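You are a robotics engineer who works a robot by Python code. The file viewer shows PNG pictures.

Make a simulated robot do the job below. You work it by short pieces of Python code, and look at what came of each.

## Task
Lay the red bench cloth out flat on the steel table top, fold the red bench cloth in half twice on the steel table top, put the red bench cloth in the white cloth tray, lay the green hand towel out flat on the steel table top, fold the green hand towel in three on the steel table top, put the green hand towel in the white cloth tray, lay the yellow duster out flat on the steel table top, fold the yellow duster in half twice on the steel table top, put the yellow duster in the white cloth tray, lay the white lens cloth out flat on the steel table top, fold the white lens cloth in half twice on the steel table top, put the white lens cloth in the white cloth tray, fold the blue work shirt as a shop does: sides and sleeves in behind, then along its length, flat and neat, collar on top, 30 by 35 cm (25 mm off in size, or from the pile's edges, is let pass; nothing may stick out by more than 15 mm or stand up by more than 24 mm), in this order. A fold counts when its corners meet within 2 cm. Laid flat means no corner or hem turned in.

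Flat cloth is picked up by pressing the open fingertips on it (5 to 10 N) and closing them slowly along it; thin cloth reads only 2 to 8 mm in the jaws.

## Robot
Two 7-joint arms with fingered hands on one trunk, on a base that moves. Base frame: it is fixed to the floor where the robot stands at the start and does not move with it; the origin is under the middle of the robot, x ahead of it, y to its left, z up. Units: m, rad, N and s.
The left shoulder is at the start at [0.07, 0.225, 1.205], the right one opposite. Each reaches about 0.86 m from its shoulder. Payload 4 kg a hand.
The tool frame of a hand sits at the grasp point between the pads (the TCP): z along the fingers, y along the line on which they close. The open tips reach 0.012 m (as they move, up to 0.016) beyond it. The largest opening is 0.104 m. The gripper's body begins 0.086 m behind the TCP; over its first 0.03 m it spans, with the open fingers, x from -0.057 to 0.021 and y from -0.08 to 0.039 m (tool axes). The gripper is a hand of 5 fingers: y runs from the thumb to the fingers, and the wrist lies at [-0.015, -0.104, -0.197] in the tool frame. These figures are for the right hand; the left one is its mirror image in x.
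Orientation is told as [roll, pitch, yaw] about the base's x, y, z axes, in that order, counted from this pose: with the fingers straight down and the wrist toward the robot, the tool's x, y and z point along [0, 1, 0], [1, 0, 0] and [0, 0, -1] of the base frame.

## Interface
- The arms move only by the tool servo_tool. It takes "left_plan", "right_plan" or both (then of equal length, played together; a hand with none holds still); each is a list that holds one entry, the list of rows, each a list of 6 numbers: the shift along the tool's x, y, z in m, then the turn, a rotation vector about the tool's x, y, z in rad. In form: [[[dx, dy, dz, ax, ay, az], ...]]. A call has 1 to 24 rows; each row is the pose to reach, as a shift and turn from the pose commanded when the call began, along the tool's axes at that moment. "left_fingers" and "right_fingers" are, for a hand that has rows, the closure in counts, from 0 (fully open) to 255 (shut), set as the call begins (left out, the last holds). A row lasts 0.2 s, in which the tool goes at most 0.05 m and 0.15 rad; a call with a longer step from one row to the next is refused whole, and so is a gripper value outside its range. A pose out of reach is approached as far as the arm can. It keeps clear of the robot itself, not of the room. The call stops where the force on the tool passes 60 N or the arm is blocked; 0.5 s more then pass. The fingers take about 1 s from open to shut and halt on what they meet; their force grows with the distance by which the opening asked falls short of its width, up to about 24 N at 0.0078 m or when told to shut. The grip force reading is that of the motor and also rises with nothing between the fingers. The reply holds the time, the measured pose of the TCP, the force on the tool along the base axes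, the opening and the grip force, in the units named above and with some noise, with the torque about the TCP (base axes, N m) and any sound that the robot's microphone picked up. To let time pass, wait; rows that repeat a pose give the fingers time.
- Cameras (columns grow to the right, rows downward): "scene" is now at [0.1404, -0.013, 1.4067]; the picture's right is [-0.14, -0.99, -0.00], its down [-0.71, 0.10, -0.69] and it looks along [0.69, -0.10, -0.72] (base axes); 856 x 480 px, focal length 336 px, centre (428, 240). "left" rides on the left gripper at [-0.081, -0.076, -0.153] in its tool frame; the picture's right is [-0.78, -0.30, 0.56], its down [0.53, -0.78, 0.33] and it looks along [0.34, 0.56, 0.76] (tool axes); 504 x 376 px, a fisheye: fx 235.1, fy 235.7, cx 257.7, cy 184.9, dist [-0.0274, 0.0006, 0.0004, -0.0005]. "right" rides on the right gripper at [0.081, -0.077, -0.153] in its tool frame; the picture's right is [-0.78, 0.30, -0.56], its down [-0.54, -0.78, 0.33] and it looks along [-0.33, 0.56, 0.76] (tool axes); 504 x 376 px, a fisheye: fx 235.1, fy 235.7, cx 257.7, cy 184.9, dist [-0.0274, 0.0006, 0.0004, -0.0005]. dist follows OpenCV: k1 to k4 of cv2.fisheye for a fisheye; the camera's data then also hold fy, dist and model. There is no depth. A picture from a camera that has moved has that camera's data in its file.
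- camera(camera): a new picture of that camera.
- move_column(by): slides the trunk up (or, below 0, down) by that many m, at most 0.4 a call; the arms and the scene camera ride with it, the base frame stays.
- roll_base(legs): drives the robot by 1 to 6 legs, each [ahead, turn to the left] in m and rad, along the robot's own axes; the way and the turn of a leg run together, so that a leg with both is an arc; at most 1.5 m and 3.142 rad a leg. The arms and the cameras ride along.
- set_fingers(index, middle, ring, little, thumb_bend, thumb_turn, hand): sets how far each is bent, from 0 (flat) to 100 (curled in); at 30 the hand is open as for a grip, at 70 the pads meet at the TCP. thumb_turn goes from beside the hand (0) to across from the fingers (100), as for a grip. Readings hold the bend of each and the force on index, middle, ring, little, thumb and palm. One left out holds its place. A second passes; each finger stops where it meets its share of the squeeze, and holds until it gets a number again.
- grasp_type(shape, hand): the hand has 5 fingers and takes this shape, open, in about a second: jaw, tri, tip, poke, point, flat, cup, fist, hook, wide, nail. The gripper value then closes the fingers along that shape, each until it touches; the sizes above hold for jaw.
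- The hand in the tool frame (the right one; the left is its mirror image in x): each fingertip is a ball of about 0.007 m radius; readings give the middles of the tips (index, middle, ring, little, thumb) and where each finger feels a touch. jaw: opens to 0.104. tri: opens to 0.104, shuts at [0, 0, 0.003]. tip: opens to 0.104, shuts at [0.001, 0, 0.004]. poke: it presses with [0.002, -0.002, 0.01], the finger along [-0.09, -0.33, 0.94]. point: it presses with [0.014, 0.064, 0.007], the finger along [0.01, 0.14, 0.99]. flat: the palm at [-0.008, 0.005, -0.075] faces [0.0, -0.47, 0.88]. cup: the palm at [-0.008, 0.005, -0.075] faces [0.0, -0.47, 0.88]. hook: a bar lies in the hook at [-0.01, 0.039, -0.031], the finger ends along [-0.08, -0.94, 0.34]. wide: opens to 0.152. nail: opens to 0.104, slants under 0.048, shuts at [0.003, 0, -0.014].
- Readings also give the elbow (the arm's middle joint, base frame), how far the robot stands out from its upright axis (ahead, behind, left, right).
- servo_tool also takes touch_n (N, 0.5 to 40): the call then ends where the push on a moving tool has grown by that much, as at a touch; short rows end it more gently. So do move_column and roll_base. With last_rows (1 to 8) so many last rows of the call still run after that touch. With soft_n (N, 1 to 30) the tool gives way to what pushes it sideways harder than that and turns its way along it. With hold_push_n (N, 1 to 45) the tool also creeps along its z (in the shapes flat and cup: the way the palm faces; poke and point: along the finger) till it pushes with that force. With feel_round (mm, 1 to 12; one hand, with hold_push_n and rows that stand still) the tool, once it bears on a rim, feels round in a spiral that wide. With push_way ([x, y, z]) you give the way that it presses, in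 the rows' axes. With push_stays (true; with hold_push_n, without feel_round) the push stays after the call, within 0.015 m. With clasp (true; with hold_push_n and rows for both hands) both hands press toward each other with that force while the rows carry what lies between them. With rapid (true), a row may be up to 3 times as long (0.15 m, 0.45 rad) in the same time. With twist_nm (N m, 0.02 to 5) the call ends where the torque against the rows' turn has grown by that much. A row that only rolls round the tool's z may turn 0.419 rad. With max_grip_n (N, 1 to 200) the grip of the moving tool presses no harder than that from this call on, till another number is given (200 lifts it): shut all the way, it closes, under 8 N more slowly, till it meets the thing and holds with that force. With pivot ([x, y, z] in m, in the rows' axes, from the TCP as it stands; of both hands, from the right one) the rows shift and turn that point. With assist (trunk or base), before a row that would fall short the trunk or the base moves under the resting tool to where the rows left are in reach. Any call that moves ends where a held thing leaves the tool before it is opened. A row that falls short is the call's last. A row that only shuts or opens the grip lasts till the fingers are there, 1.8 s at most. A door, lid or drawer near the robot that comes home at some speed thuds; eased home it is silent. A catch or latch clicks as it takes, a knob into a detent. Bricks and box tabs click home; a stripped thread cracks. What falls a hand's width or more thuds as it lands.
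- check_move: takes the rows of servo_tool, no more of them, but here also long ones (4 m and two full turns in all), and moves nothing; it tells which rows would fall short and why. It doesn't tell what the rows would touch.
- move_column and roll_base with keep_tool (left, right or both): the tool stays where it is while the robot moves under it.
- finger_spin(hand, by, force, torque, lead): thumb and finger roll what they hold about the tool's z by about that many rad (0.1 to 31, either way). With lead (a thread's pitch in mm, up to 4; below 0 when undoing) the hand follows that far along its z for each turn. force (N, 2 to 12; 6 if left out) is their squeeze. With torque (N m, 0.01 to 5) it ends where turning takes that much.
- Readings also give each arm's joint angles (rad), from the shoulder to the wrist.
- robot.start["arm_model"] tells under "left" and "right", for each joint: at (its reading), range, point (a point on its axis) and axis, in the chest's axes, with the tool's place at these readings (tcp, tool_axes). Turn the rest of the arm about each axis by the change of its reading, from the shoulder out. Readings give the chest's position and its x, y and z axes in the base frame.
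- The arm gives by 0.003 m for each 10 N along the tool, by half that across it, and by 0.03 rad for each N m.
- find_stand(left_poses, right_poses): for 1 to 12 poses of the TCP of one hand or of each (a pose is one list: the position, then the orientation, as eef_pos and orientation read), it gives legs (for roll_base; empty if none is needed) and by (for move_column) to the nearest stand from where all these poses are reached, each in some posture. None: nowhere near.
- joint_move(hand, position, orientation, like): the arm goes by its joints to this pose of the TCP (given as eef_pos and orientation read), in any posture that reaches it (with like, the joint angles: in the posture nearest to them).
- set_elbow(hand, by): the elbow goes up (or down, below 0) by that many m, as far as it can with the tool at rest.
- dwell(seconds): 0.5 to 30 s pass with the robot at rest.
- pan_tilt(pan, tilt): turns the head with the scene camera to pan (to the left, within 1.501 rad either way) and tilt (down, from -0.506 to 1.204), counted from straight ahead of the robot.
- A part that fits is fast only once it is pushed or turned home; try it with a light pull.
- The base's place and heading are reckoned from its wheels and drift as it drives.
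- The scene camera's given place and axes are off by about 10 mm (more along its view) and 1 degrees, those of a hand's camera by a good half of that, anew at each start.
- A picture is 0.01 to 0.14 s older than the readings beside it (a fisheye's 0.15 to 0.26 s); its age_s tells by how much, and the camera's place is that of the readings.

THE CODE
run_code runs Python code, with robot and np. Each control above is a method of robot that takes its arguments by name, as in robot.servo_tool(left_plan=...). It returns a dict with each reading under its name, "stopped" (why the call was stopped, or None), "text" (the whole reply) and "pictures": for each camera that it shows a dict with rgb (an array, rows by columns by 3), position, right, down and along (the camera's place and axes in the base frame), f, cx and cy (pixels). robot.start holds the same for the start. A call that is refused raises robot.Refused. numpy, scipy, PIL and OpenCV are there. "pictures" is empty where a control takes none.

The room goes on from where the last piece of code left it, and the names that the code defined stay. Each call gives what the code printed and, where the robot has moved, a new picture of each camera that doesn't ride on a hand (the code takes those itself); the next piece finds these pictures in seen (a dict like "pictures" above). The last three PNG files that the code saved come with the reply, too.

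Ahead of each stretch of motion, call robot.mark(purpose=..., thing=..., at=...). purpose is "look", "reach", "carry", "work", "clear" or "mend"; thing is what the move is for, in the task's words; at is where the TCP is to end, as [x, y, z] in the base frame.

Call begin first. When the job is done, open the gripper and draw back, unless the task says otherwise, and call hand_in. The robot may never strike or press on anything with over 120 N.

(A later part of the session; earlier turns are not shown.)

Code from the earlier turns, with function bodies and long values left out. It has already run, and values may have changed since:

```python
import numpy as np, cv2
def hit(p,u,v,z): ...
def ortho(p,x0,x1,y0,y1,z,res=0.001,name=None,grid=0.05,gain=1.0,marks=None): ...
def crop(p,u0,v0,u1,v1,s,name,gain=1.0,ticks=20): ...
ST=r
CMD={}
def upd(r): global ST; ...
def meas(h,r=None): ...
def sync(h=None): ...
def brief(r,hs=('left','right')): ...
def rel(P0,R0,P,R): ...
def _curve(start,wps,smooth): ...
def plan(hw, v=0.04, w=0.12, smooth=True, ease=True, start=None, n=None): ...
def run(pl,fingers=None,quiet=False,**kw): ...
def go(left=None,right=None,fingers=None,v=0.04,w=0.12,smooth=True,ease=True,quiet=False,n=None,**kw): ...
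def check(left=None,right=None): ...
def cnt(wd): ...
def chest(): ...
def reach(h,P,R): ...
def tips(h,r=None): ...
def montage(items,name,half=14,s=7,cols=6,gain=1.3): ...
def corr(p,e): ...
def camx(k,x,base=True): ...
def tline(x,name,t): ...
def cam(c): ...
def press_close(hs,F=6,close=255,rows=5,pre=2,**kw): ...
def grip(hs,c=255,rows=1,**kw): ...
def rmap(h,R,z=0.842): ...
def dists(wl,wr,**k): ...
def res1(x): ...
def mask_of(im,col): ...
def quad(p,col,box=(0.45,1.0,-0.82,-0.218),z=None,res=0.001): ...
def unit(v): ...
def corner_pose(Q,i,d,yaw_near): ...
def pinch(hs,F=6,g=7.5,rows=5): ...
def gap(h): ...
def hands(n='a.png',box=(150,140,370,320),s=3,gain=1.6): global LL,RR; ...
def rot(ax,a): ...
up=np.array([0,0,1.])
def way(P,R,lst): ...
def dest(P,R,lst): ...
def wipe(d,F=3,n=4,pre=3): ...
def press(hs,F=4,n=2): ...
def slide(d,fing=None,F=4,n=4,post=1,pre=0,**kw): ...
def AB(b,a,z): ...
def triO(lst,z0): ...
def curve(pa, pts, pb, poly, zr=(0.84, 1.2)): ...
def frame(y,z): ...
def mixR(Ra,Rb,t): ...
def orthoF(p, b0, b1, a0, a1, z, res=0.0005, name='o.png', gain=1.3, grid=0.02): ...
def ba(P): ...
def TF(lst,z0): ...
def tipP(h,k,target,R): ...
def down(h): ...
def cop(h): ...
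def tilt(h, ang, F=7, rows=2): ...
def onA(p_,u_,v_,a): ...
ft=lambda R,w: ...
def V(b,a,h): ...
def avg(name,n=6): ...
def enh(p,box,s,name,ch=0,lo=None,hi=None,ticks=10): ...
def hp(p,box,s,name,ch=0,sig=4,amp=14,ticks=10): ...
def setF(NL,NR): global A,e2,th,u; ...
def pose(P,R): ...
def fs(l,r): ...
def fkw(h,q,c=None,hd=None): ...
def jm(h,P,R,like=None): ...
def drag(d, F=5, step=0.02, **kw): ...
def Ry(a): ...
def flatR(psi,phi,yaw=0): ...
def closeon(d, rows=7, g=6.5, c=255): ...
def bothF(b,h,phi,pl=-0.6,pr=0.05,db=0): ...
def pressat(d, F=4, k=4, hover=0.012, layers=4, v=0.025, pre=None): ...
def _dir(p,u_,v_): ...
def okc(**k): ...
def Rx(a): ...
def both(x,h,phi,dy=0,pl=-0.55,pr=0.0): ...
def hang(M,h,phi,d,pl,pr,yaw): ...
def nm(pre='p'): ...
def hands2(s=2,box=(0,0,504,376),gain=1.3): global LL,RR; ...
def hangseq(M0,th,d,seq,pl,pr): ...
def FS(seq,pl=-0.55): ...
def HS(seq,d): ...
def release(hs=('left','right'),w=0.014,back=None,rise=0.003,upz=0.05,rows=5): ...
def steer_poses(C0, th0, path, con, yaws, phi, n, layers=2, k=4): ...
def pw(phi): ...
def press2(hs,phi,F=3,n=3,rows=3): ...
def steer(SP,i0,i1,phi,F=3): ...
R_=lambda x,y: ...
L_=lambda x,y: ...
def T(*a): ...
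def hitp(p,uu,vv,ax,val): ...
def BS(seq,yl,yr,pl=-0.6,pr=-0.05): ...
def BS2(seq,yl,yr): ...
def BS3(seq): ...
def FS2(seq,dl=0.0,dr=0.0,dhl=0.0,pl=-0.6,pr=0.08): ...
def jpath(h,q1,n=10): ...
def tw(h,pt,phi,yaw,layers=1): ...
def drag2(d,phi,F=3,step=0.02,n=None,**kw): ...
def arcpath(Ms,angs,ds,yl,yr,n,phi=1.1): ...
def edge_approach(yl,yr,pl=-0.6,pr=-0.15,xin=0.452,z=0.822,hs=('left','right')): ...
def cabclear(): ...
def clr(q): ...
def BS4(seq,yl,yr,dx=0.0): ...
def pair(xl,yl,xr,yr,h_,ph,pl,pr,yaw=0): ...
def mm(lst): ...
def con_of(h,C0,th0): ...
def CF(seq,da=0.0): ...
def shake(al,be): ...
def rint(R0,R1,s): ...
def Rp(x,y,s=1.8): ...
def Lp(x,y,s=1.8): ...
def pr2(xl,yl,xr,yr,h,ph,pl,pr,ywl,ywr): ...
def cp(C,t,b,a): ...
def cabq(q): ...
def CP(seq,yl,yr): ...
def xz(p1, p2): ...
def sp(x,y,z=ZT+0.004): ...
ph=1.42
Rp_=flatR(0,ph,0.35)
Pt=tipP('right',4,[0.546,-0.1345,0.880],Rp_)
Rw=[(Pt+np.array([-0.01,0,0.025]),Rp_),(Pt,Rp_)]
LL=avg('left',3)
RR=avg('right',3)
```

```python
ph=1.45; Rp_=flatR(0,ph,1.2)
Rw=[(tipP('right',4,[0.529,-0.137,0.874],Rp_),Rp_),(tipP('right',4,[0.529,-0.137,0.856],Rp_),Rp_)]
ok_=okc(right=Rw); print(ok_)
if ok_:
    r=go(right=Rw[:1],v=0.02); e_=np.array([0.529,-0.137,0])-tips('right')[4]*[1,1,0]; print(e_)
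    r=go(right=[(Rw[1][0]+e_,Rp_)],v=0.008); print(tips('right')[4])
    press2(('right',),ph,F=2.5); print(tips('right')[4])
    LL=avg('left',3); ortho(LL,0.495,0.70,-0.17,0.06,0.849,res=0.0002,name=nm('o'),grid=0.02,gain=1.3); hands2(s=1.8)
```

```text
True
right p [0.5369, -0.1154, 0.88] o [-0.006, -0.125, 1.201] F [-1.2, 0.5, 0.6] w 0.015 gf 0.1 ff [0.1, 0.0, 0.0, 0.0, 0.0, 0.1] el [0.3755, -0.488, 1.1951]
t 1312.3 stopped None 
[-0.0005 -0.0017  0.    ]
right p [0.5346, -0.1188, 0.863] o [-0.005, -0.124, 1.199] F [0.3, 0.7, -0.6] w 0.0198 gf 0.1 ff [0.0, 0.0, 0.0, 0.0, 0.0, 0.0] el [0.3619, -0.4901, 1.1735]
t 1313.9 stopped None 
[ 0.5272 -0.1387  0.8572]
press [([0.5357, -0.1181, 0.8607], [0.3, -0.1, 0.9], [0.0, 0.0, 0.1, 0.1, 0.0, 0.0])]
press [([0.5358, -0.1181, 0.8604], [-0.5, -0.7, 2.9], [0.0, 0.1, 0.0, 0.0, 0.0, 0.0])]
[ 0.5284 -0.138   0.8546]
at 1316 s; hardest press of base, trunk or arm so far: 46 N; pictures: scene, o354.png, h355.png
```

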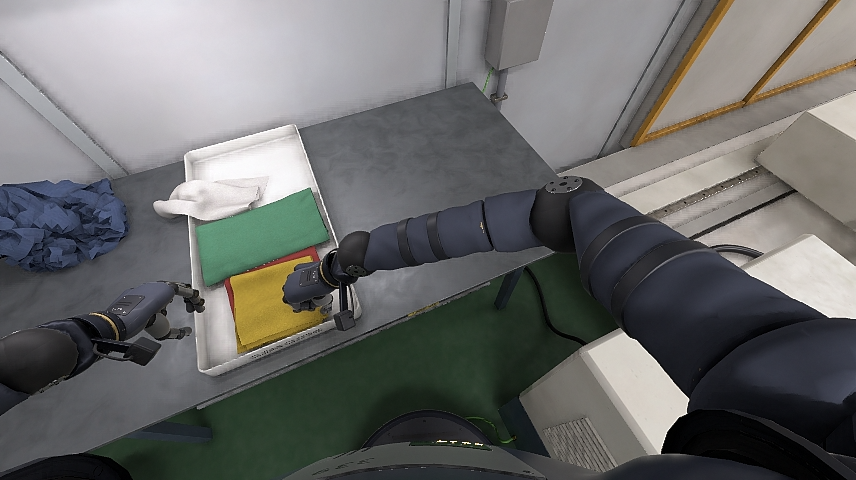

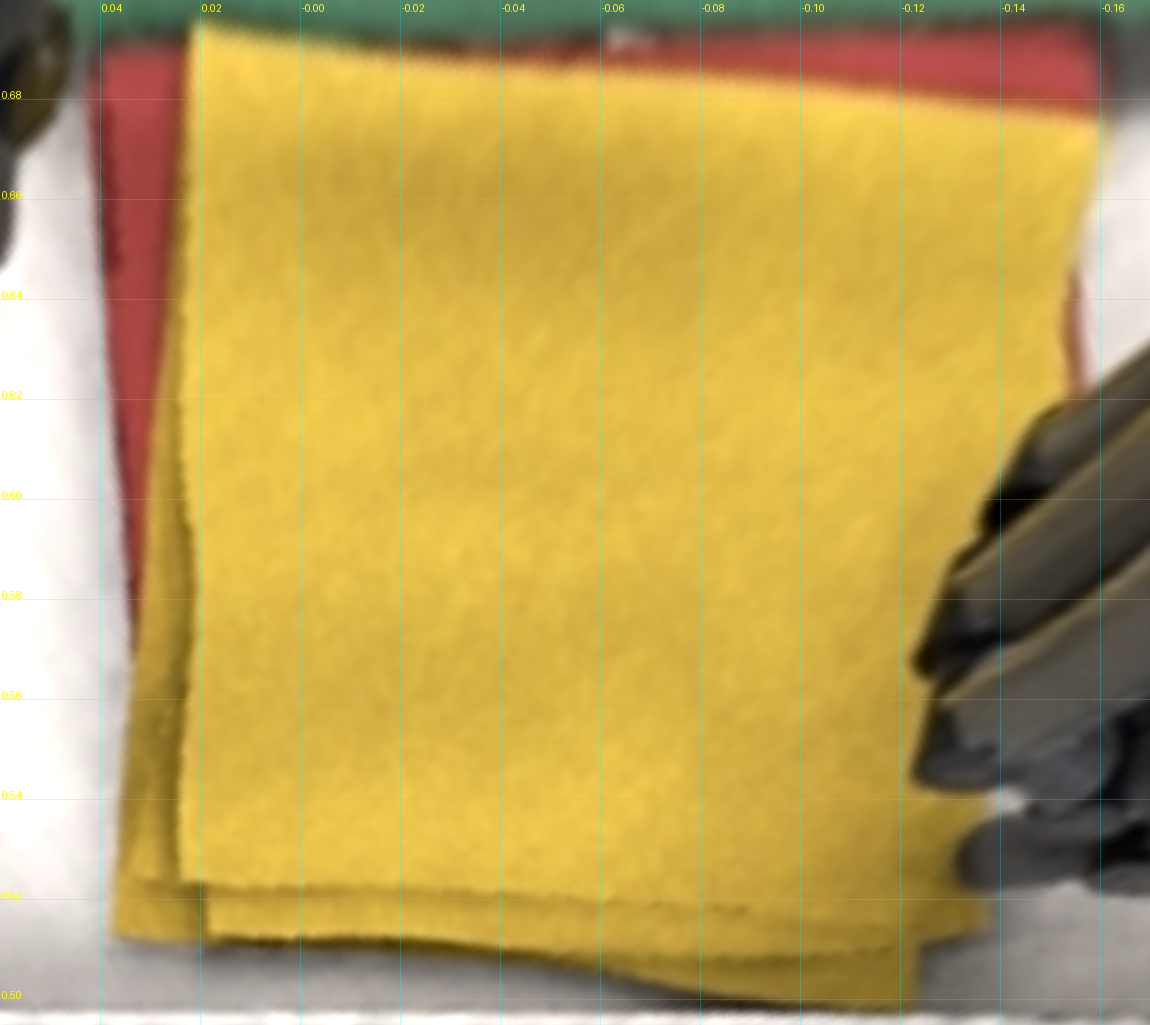

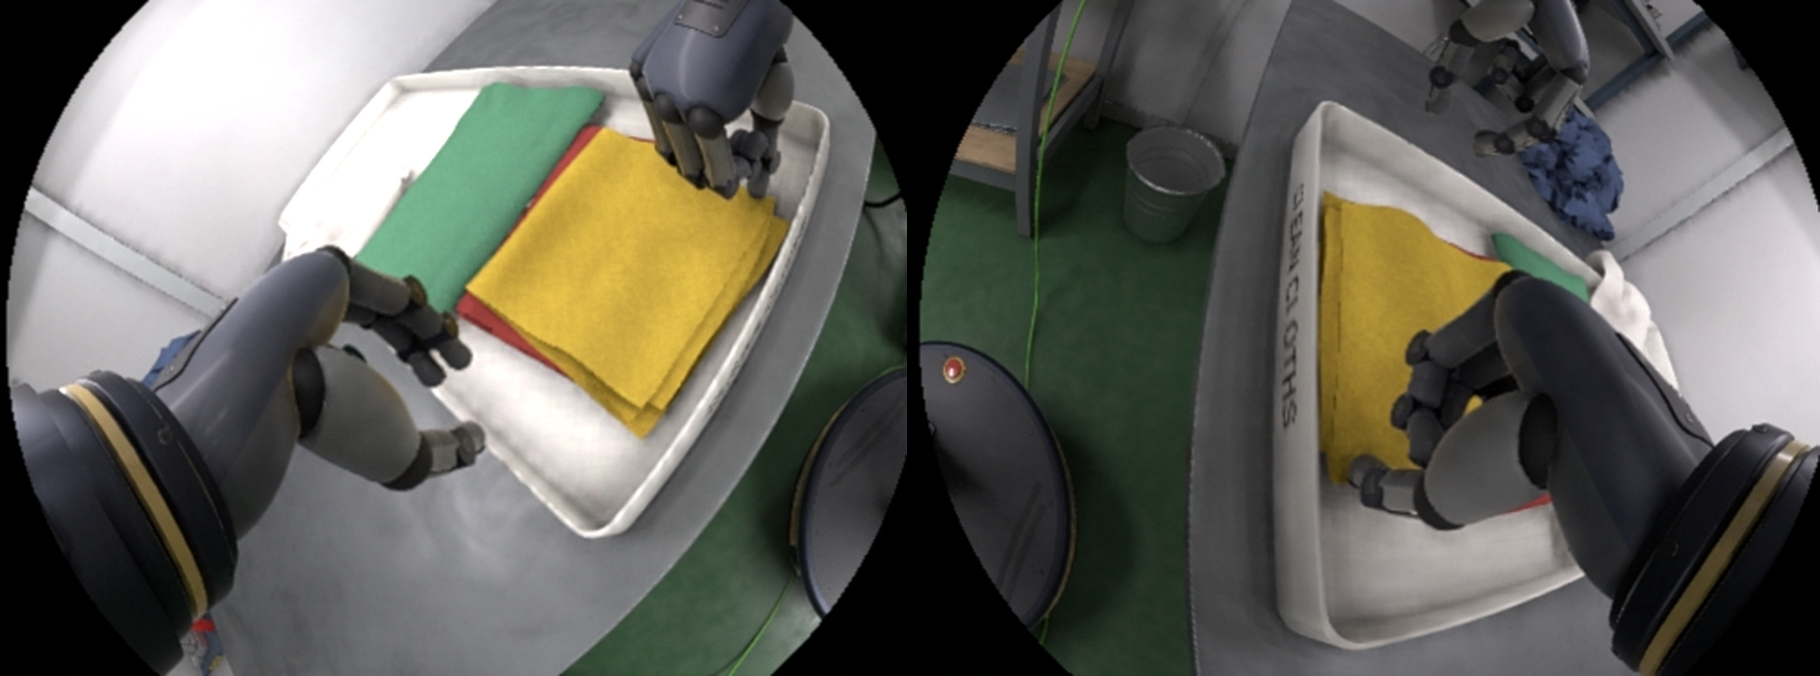

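```python
drag2({'right':(np.array([-0.0105,0.004,0]),0)},ph,F=2.5,n=4); print(tips('right')[4])
LL=avg('left',3); ortho(LL,0.495,0.70,-0.17,0.06,0.849,res=0.0002,name=nm('o'),grid=0.02,gain=1.3); RR=cam('right'); crop(RR,200,90,380,310,4,nm('c'),gain=1.8)
```

```text
right p [0.5252, -0.1133, 0.8591] o [-0.007, -0.123, 1.2] F [0.7, -0.7, 2.6] w 0.0335 gf 0.0 ff [0.0, 0.0, 0.0, 0.1, 0.0, 0.1] el [0.362, -0.4911, 1.1675]
t 1317.2 stopped None 
[ 0.5175 -0.1325  0.8528]
at 1317 s; hardest press of base, trunk or arm so far: 46 N; pictures: scene, o356.png, c357.png
```

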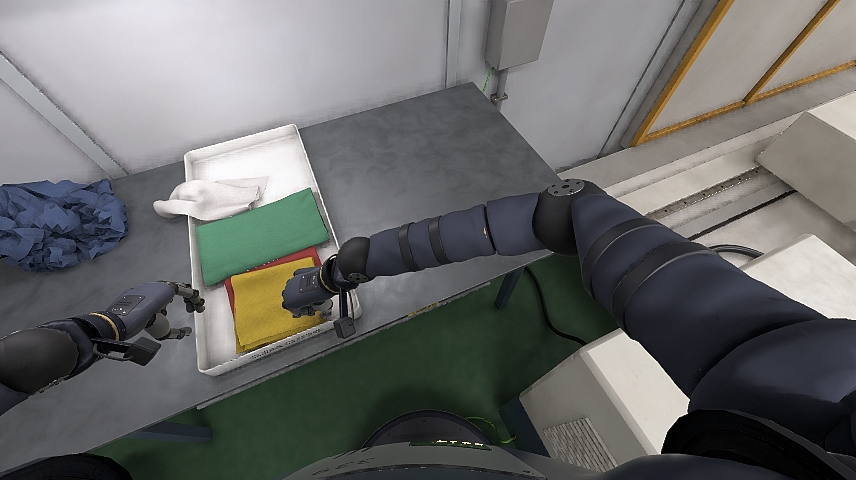

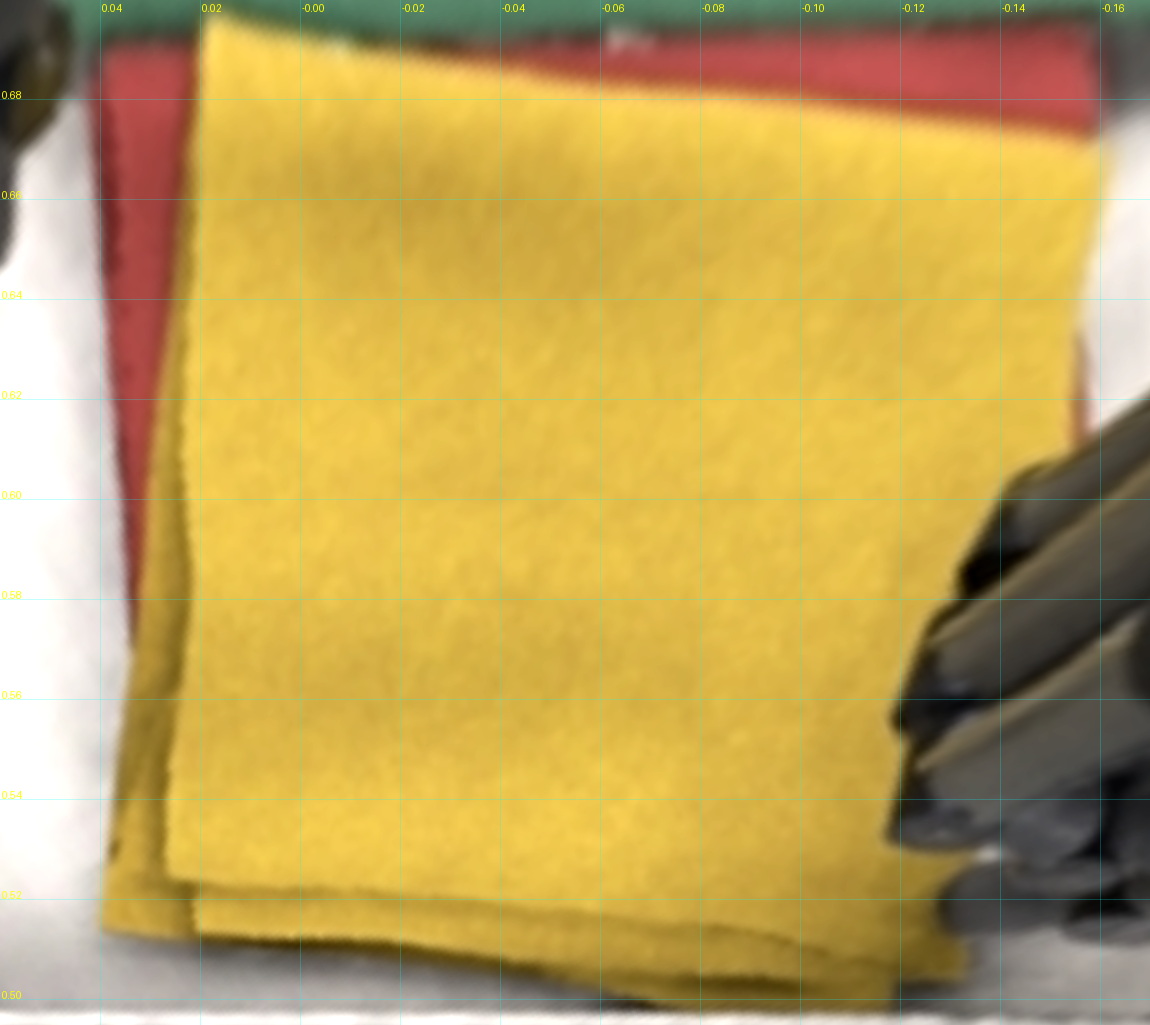

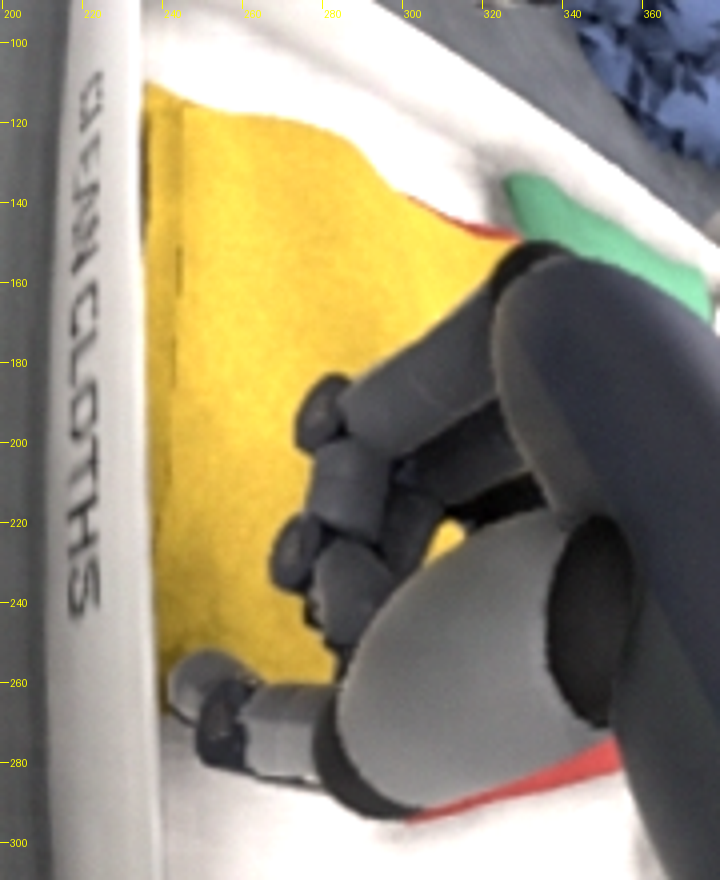

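```python
r=upd(robot.set_fingers(index=100,middle=100,hand='left')); sync()
Rl_=flatR(0,ph,-1.2); tgt=np.array([0.540,0.0345,0])
Lw=[(tipP('left',4,[0.542,0.042,0.905],Rl_),Rl_),(tipP('left',4,[tgt[0],tgt[1],0.872],Rl_),Rl_)]
ok_=okc(left=Lw); print(ok_)
if ok_:
    r=go(left=Lw,v=0.02); e_=tgt-tips('left')[4]*[1,1,0]; print(e_, tips('left'))
    hands2(s=1.8)
    LL=avg('left',3); ortho(LL,0.495,0.60,-0.03,0.08,0.849,res=0.00013,name=nm('o'),grid=0.01,gain=1.5)
```

```text
True
left p [0.5465, 0.0149, 0.877] o [-0.002, -0.114, -1.202] F [0.3, 0.4, 0.4] w 0.0097 gf 0.1 ff [0.1, 0.0, 0.0, 0.1, 0.0, 0.0] el [0.3406, 0.3201, 1.2436]
t 1321.1 stopped None 
[ 0.0017 -0.0001  0.    ] [[0.5376 0.0315 0.8949]
 [0.5484 0.0372 0.8995]
 [0.5651 0.0364 0.9314]
 [0.5751 0.0417 0.9375]
 [0.5383 0.0346 0.8717]]
at 1321 s; hardest press of base, trunk or arm so far: 46 N; pictures: scene, h358.png, o359.png
```

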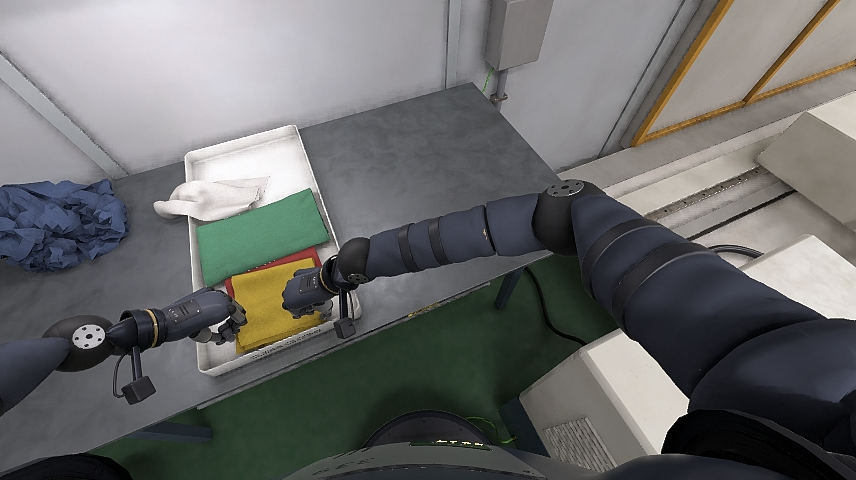

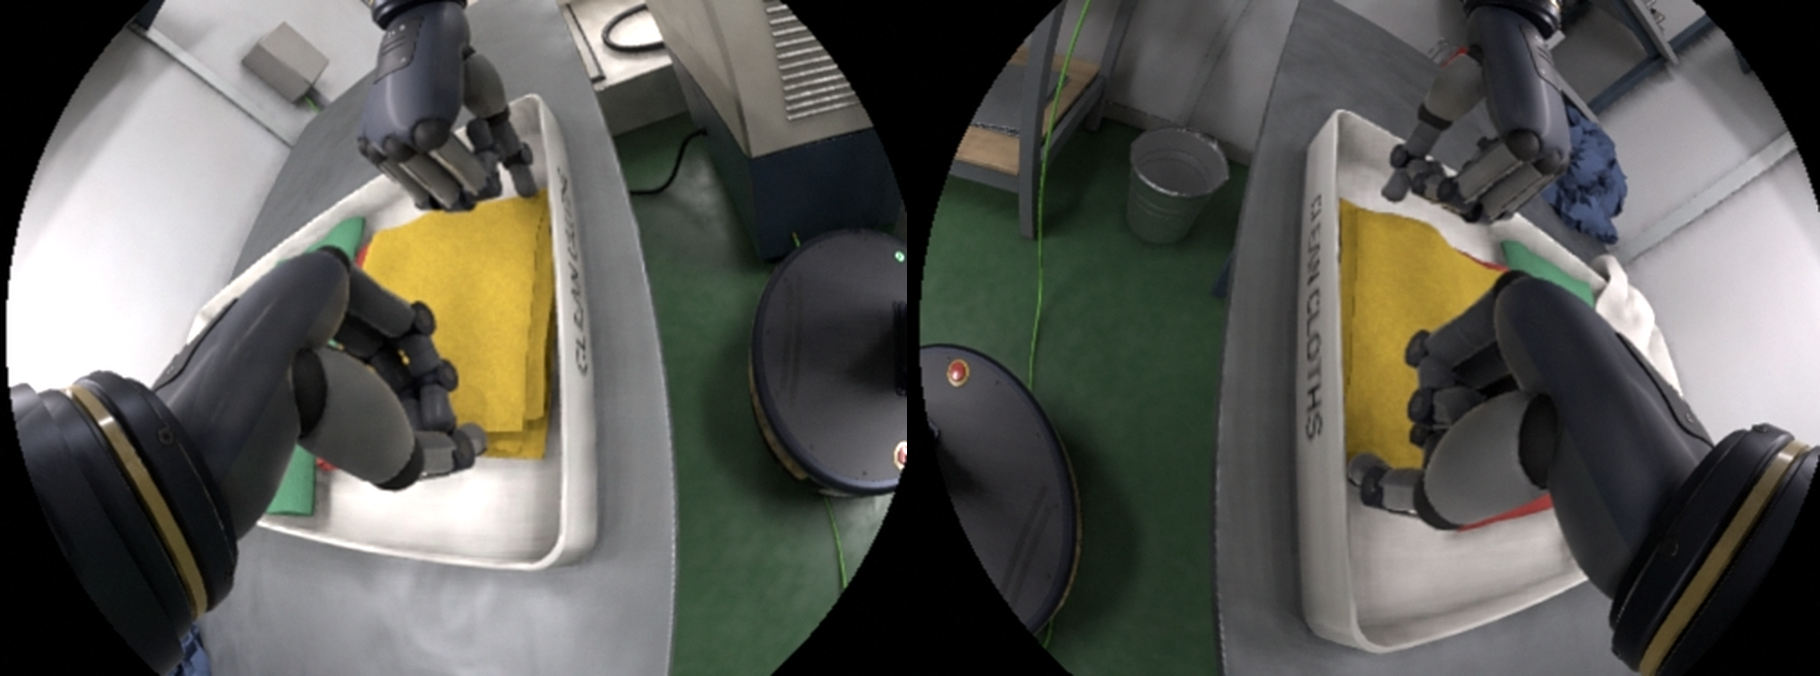

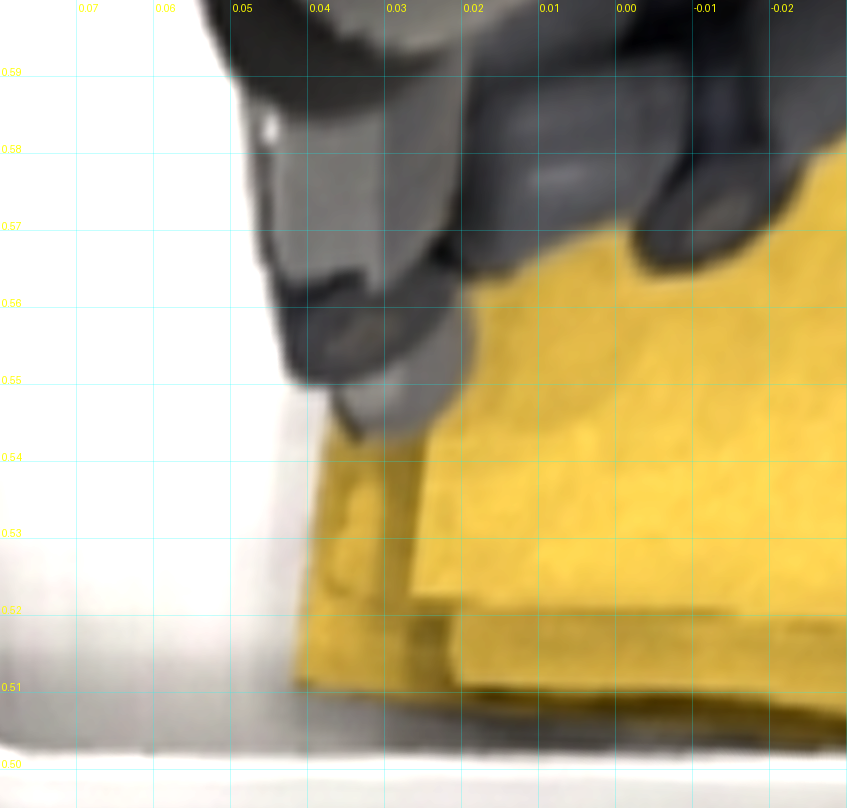

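```python
tgt=np.array([0.533,0.035,0])
r=go(left=[(tipP('left',4,[tgt[0]+0.001,tgt[1],0.855],Rl_),Rl_)],v=0.008)
press2(('left',),ph,F=2.5); print(tips('left')[4])
drag2({'left':(np.array([0.0,-0.012,0]),0)},ph,F=2.5,n=4); print(tips('left')[4],ST['right_force'])
LL=avg('left',3); ortho(LL,0.495,0.62,-0.15,0.06,0.849,res=0.00018,name=nm('o'),grid=0.01,gain=1.5); hands2(s=1.8)
```

```text
left p [0.5407, 0.0157, 0.8594] o [0.0, -0.114, -1.202] F [0.4, -0.1, -1.1] w 0.015 gf 0.1 ff [0.0, 0.0, 0.0, 0.1, 0.1, 0.1] el [0.3288, 0.3142, 1.2272]
t 1322.6 stopped None 
press [([0.5411, 0.0169, 0.8587], [0.7, 0.8, 2.1], [0.1, 0.0, 0.0, 0.0, 0.0, 0.0])]
[0.533  0.0365 0.8533]
left p [0.5408, 0.0047, 0.8584] o [0.003, -0.113, -1.202] F [-0.9, 0.1, 3.1] w 0.0222 gf 0.1 ff [0.1, 0.0, 0.0, 0.0, 0.1, 0.0] el [0.3329, 0.3107, 1.2192]
t 1324.7 stopped None 
[0.533  0.0242 0.8527] [-0.4, -0.7, 1.9]
at 1325 s; hardest press of base, trunk or arm so far: 46 N; pictures: scene, o360.png, h361.png
```

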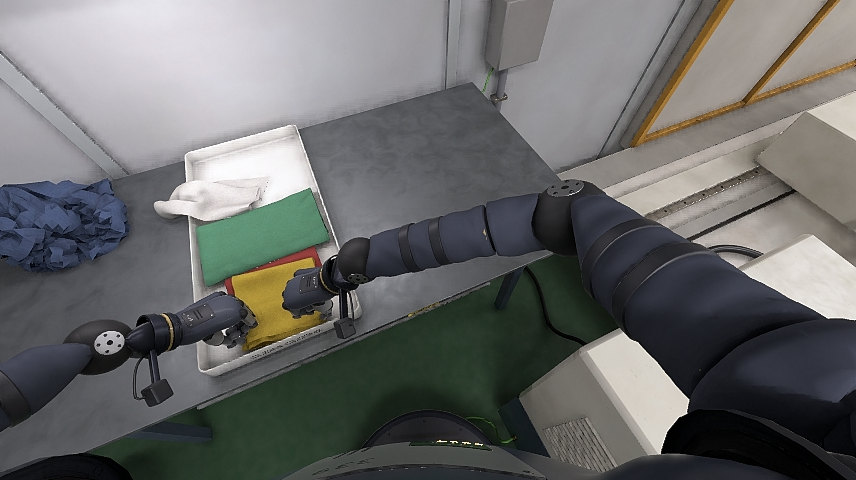

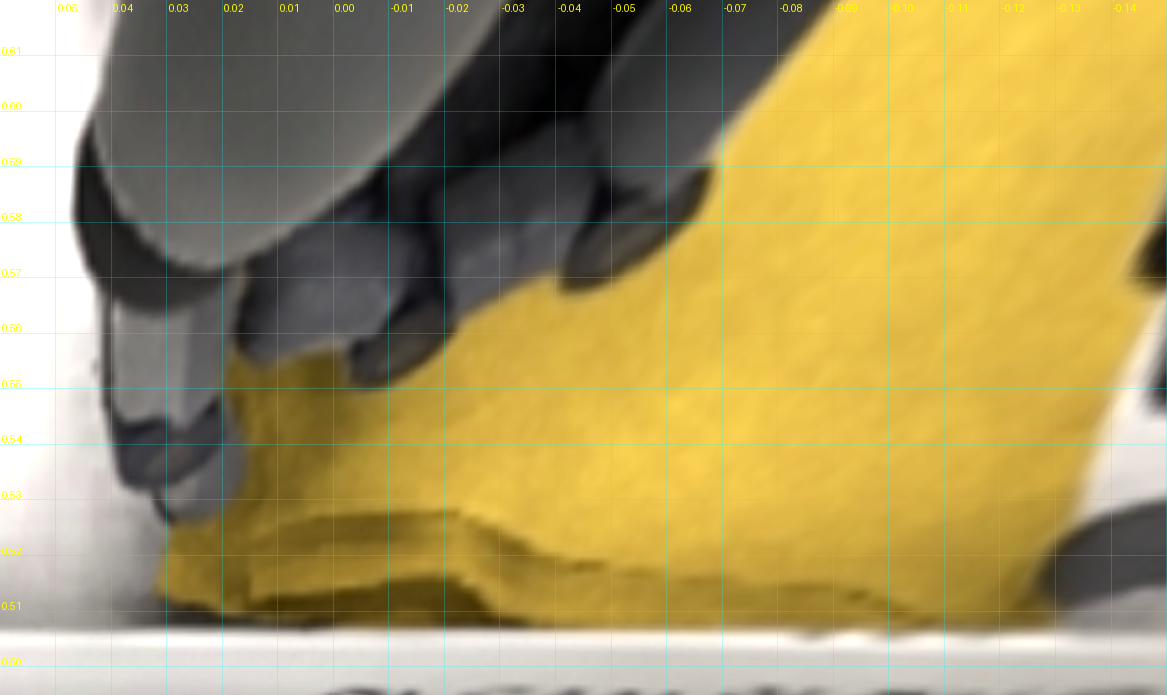

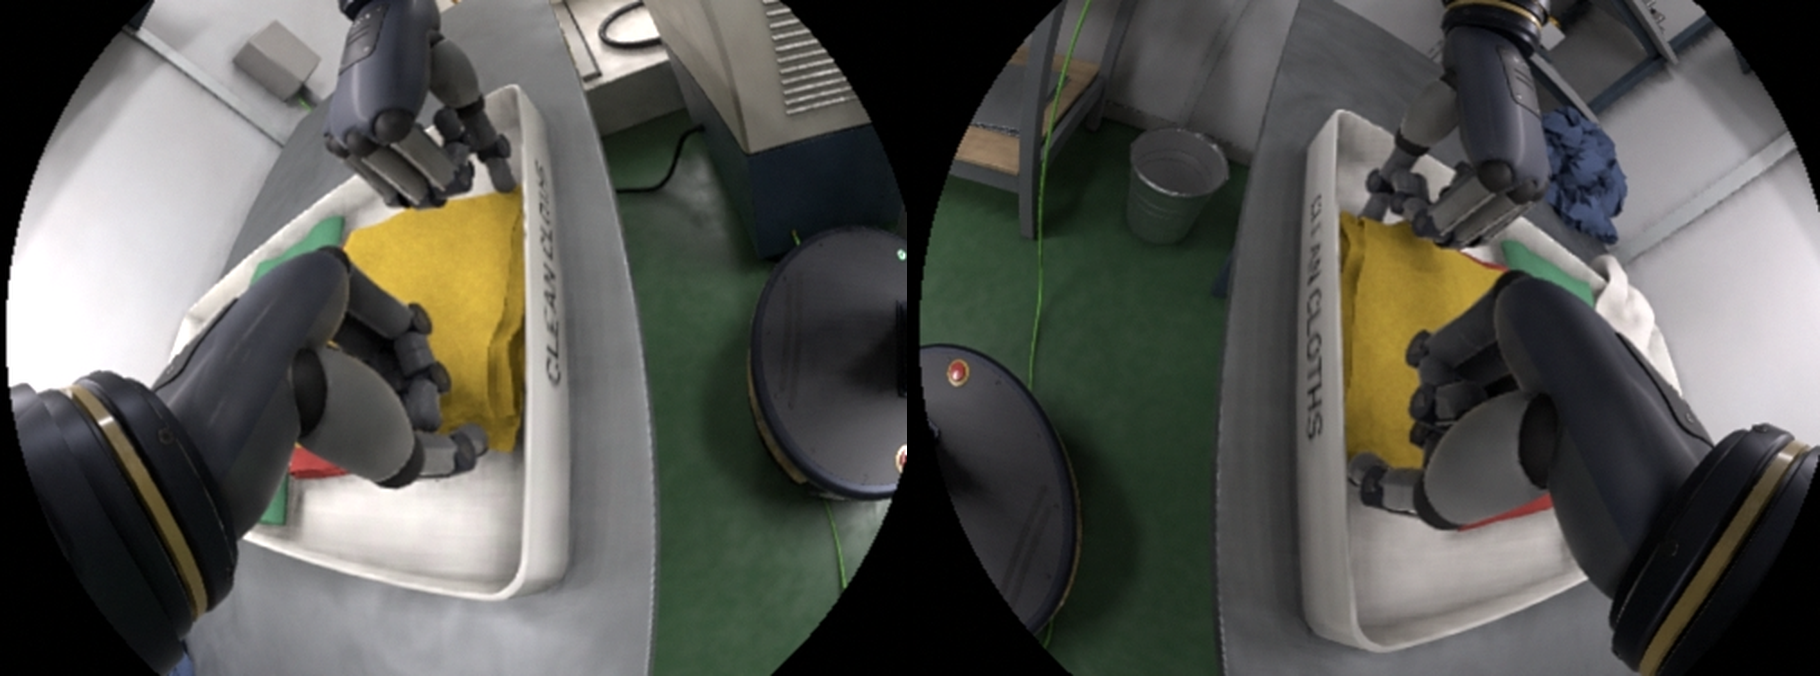

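```python
drag2({'left':(np.array([0.0,0.0105,0]),0)},ph,F=2.5,n=3)
drag2({'right':(np.array([0.021,-0.001,0]),0)},ph,F=2.5,n=4); print(tips('left')[4],tips('right')[4])
PL,RL=meas('left'); PR,RR_=meas('right')
r=go(left=[(PL+up*0.02,RL)],right=[(PR+np.array([0,-0.003,0.022]),RR_)],v=0.012)
LL=avg('left',3); ortho(LL,0.495,0.60,-0.15,0.06,0.849,res=0.00018,name=nm('o'),grid=0.01,gain=1.5)
RR=avg('right',3); ortho(RR,0.495,0.60,-0.15,0.06,0.849,res=0.00018,name=nm('o'),grid=0.01,gain=2.0); hands2(s=1.8)
```

```text
left p [0.5411, 0.0142, 0.8594] o [0.002, -0.115, -1.202] F [-0.3, -0.9, 2.4] w 0.0273 gf 0.1 ff [0.0, 0.0, 0.0, 0.0, 0.0, 0.0] el [0.3316, 0.3152, 1.2221]
t 1325.8 stopped None 
right p [0.546, -0.1145, 0.8618] o [-0.004, -0.124, 1.199] F [-0.9, -0.3, 2.2] w 0.0484 gf 0.1 ff [0.0, 0.1, 0.0, 0.0, 0.1, 0.0] el [0.3693, -0.4821, 1.1718]
t 1327.1 stopped None 
[0.532  0.0333 0.8541] [ 0.5367 -0.1339  0.8563]
left p [0.5401, 0.0145, 0.8787] o [0.002, -0.115, -1.202] F [0.5, 0.8, -0.3] w 0.0362 gf 0.1 ff [0.1, 0.0, 0.1, 0.0, 0.1, 0.0] el [0.3402, 0.3162, 1.2497]
right p [0.5451, -0.1177, 0.8811] o [-0.006, -0.124, 1.199] F [0.5, 0.5, -0.3] w 0.0486 gf 0.0 ff [0.1, 0.0, 0.0, 0.0, 0.1, 0.0] el [0.3693, -0.4927, 1.1865]
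t 1328.0 stopped None
at 1328 s; hardest press of base, trunk or arm so far: 46 N; pictures: scene, o362.png, o363.png, h364.png
```

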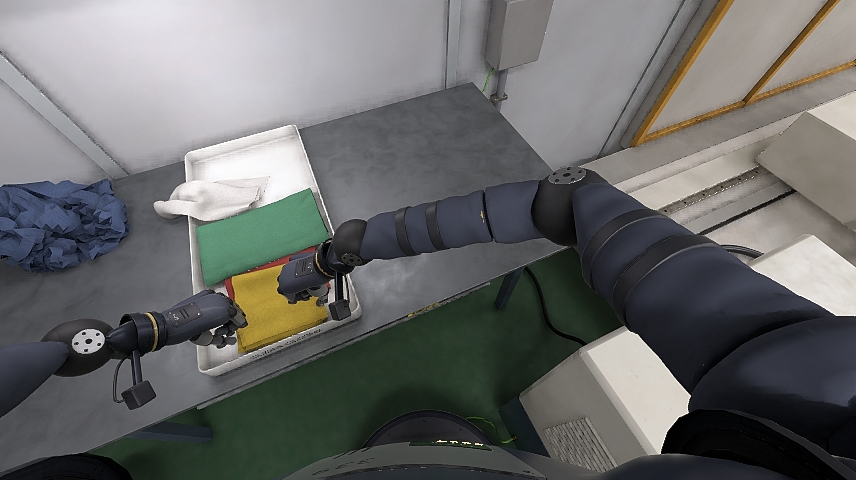

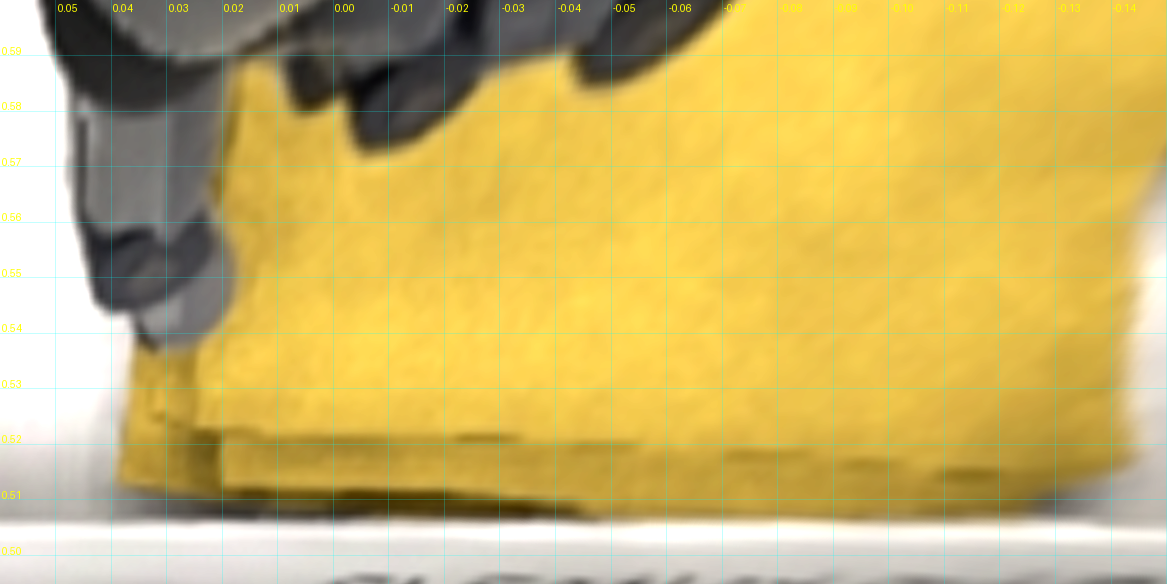

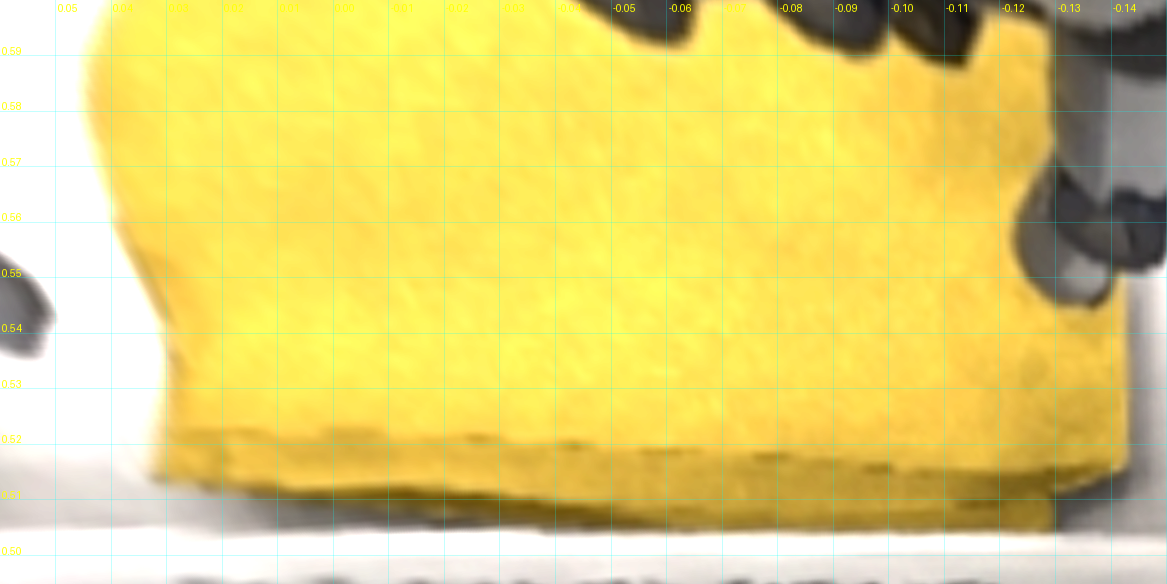

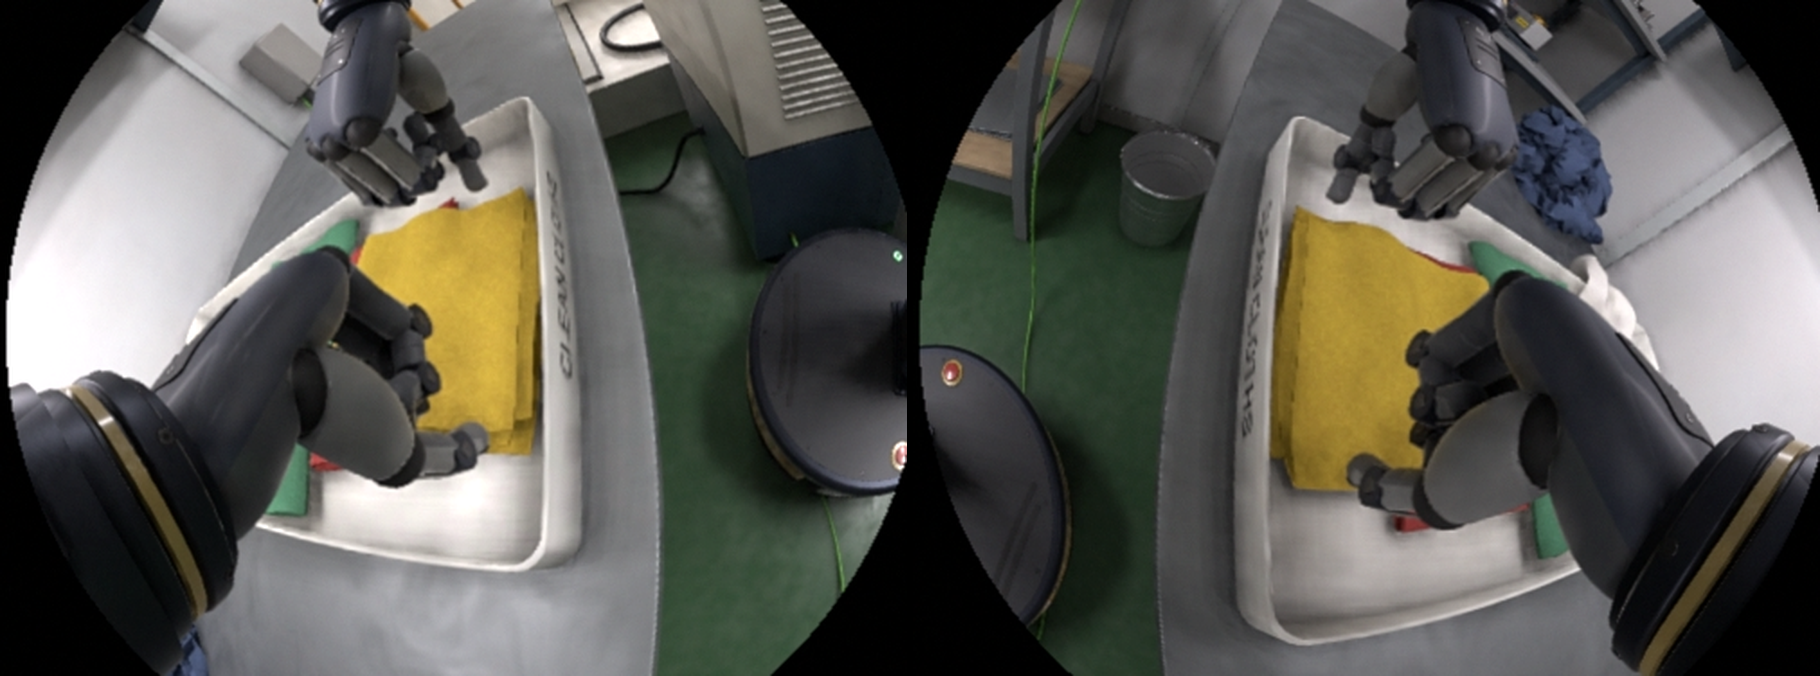

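```python
PR,RR_=meas('right')
r=go(right=[(PR+np.array([0.01,-0.02,0.04]),RR_)],v=0.02,quiet=True)
r=upd(robot.grasp_type(shape='point',hand='right')); sync(); print(ST['right_fingertips'],ST['right_bend'])
Rq=flatR(0.22,1.62,1.45)
for z in (0.89,0.856):
    P=tipP('right',0,[0.5058,-0.121,z],Rq); print(P.round(3),[(P+Rq@np.array(t)).round(3) for t in ST['right_fingertips']])
print('wrist',P+Rq@np.array([-0.015,-0.104,-0.197]),'corner',[(P+Rq@np.array(c)).round(3) for c in ([0.027,-0.052,-0.03],[0.027,0.04,-0.012],[0.024,0.064,-0.03])])
print(okc(right=[(P+up*0.035,Rq),(P,Rq)]))
```

```text
[[0.0146, 0.0657, -0.0009], [-0.0094, -0.0076, -0.0522], [-0.025, -0.01, -0.0591], [-0.038, -0.0102, -0.0621], [0.0186, 0.0333, -0.0268]] [27.0, 96.0, 98.0, 96.0, 100.0, 56.0]
[ 0.512 -0.188  0.889] [array([ 0.506, -0.121,  0.89 ]), array([ 0.532, -0.196,  0.938]), array([ 0.548, -0.2  ,  0.942]), array([ 0.561, -0.202,  0.942]), array([ 0.504, -0.152,  0.918])]
[ 0.512 -0.188  0.855] [array([ 0.506, -0.121,  0.856]), array([ 0.532, -0.196,  0.904]), array([ 0.548, -0.2  ,  0.908]), array([ 0.561, -0.202,  0.908]), array([ 0.504, -0.152,  0.884])]
wrist [ 0.5576 -0.2889  1.049 ] corner [array([ 0.486, -0.235,  0.893]), array([ 0.493, -0.145,  0.871]), array([ 0.503, -0.121,  0.886])]
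True
at 1331 s; hardest press of base, trunk or arm so far: 46 N; pictures: scene
```

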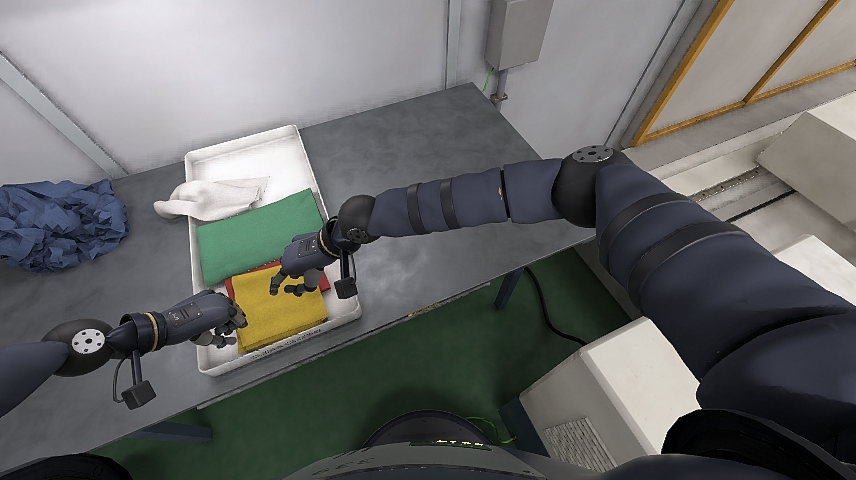

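```python
Rq=flatR(0.32,1.66,1.55); tg=np.array([0.5062,-0.120,0])
Pq=tipP('right',0,[tg[0]+0.002,tg[1],0.885],Rq)
r=go(right=[(Pq+up*0.025,Rq),(Pq,Rq)],left=[(tipP('left',4,[0.5175,0.008,0.872],Rl_),Rl_)]*2,v=0.02)
print(tips('right'),tips('left')[4])
e_=(tg-tips('right')[0])*[1,1,0]
r=go(right=[(CMD['right'][0]+e_+np.array([0,0,-0.036]),Rq)],v=0.008,touch_n=2.0); print(tips('right')[0])
hands2(s=1.8); LL=avg('left',3); crop(LL,230,70,320,130,11,nm('c'),gain=1.6)
```

```text
left p [0.5276, -0.0097, 0.8757] o [0.001, -0.115, -1.2] F [-0.9, 0.1, -0.6] w 0.0482 gf 0.0 ff [0.0, 0.0, 0.0, 0.0, 0.0, 0.1] el [0.3409, 0.3152, 1.2376]
right p [0.5214, -0.1877, 0.884] o [0.321, 0.092, 1.554] F [-0.7, -1.0, 0.6] w 0.0 gf 0.1 ff [0.0, 0.0, 0.0, 0.0, 0.1, 0.0] el [0.3704, -0.4697, 1.1737]
t 1333.2 stopped None 
[[ 0.5091 -0.1239  0.8826]
 [ 0.5487 -0.1906  0.9367]
 [ 0.5646 -0.193   0.9346]
 [ 0.5773 -0.1939  0.937 ]
 [ 0.5142 -0.1539  0.9125]] [0.5185 0.009  0.8704]
right p [0.5208, -0.1845, 0.8542] o [0.32, 0.088, 1.555] F [-0.3, -0.2, 1.6] w 0.096 gf 0.0 ff [0.1, 0.0, 0.0, 0.1, 0.0, 0.1] el [0.3657, -0.4476, 1.1552]
t 1335.4 stopped stopped in row 7 (right hand): the force on the tool changed by as much as was asked; the commanded pose now lies on the row's line, as far along as the tool got 
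[ 0.5084 -0.1208  0.853 ]
at 1335 s; hardest press of base, trunk or arm so far: 46 N; pictures: scene, h365.png, c366.png
```

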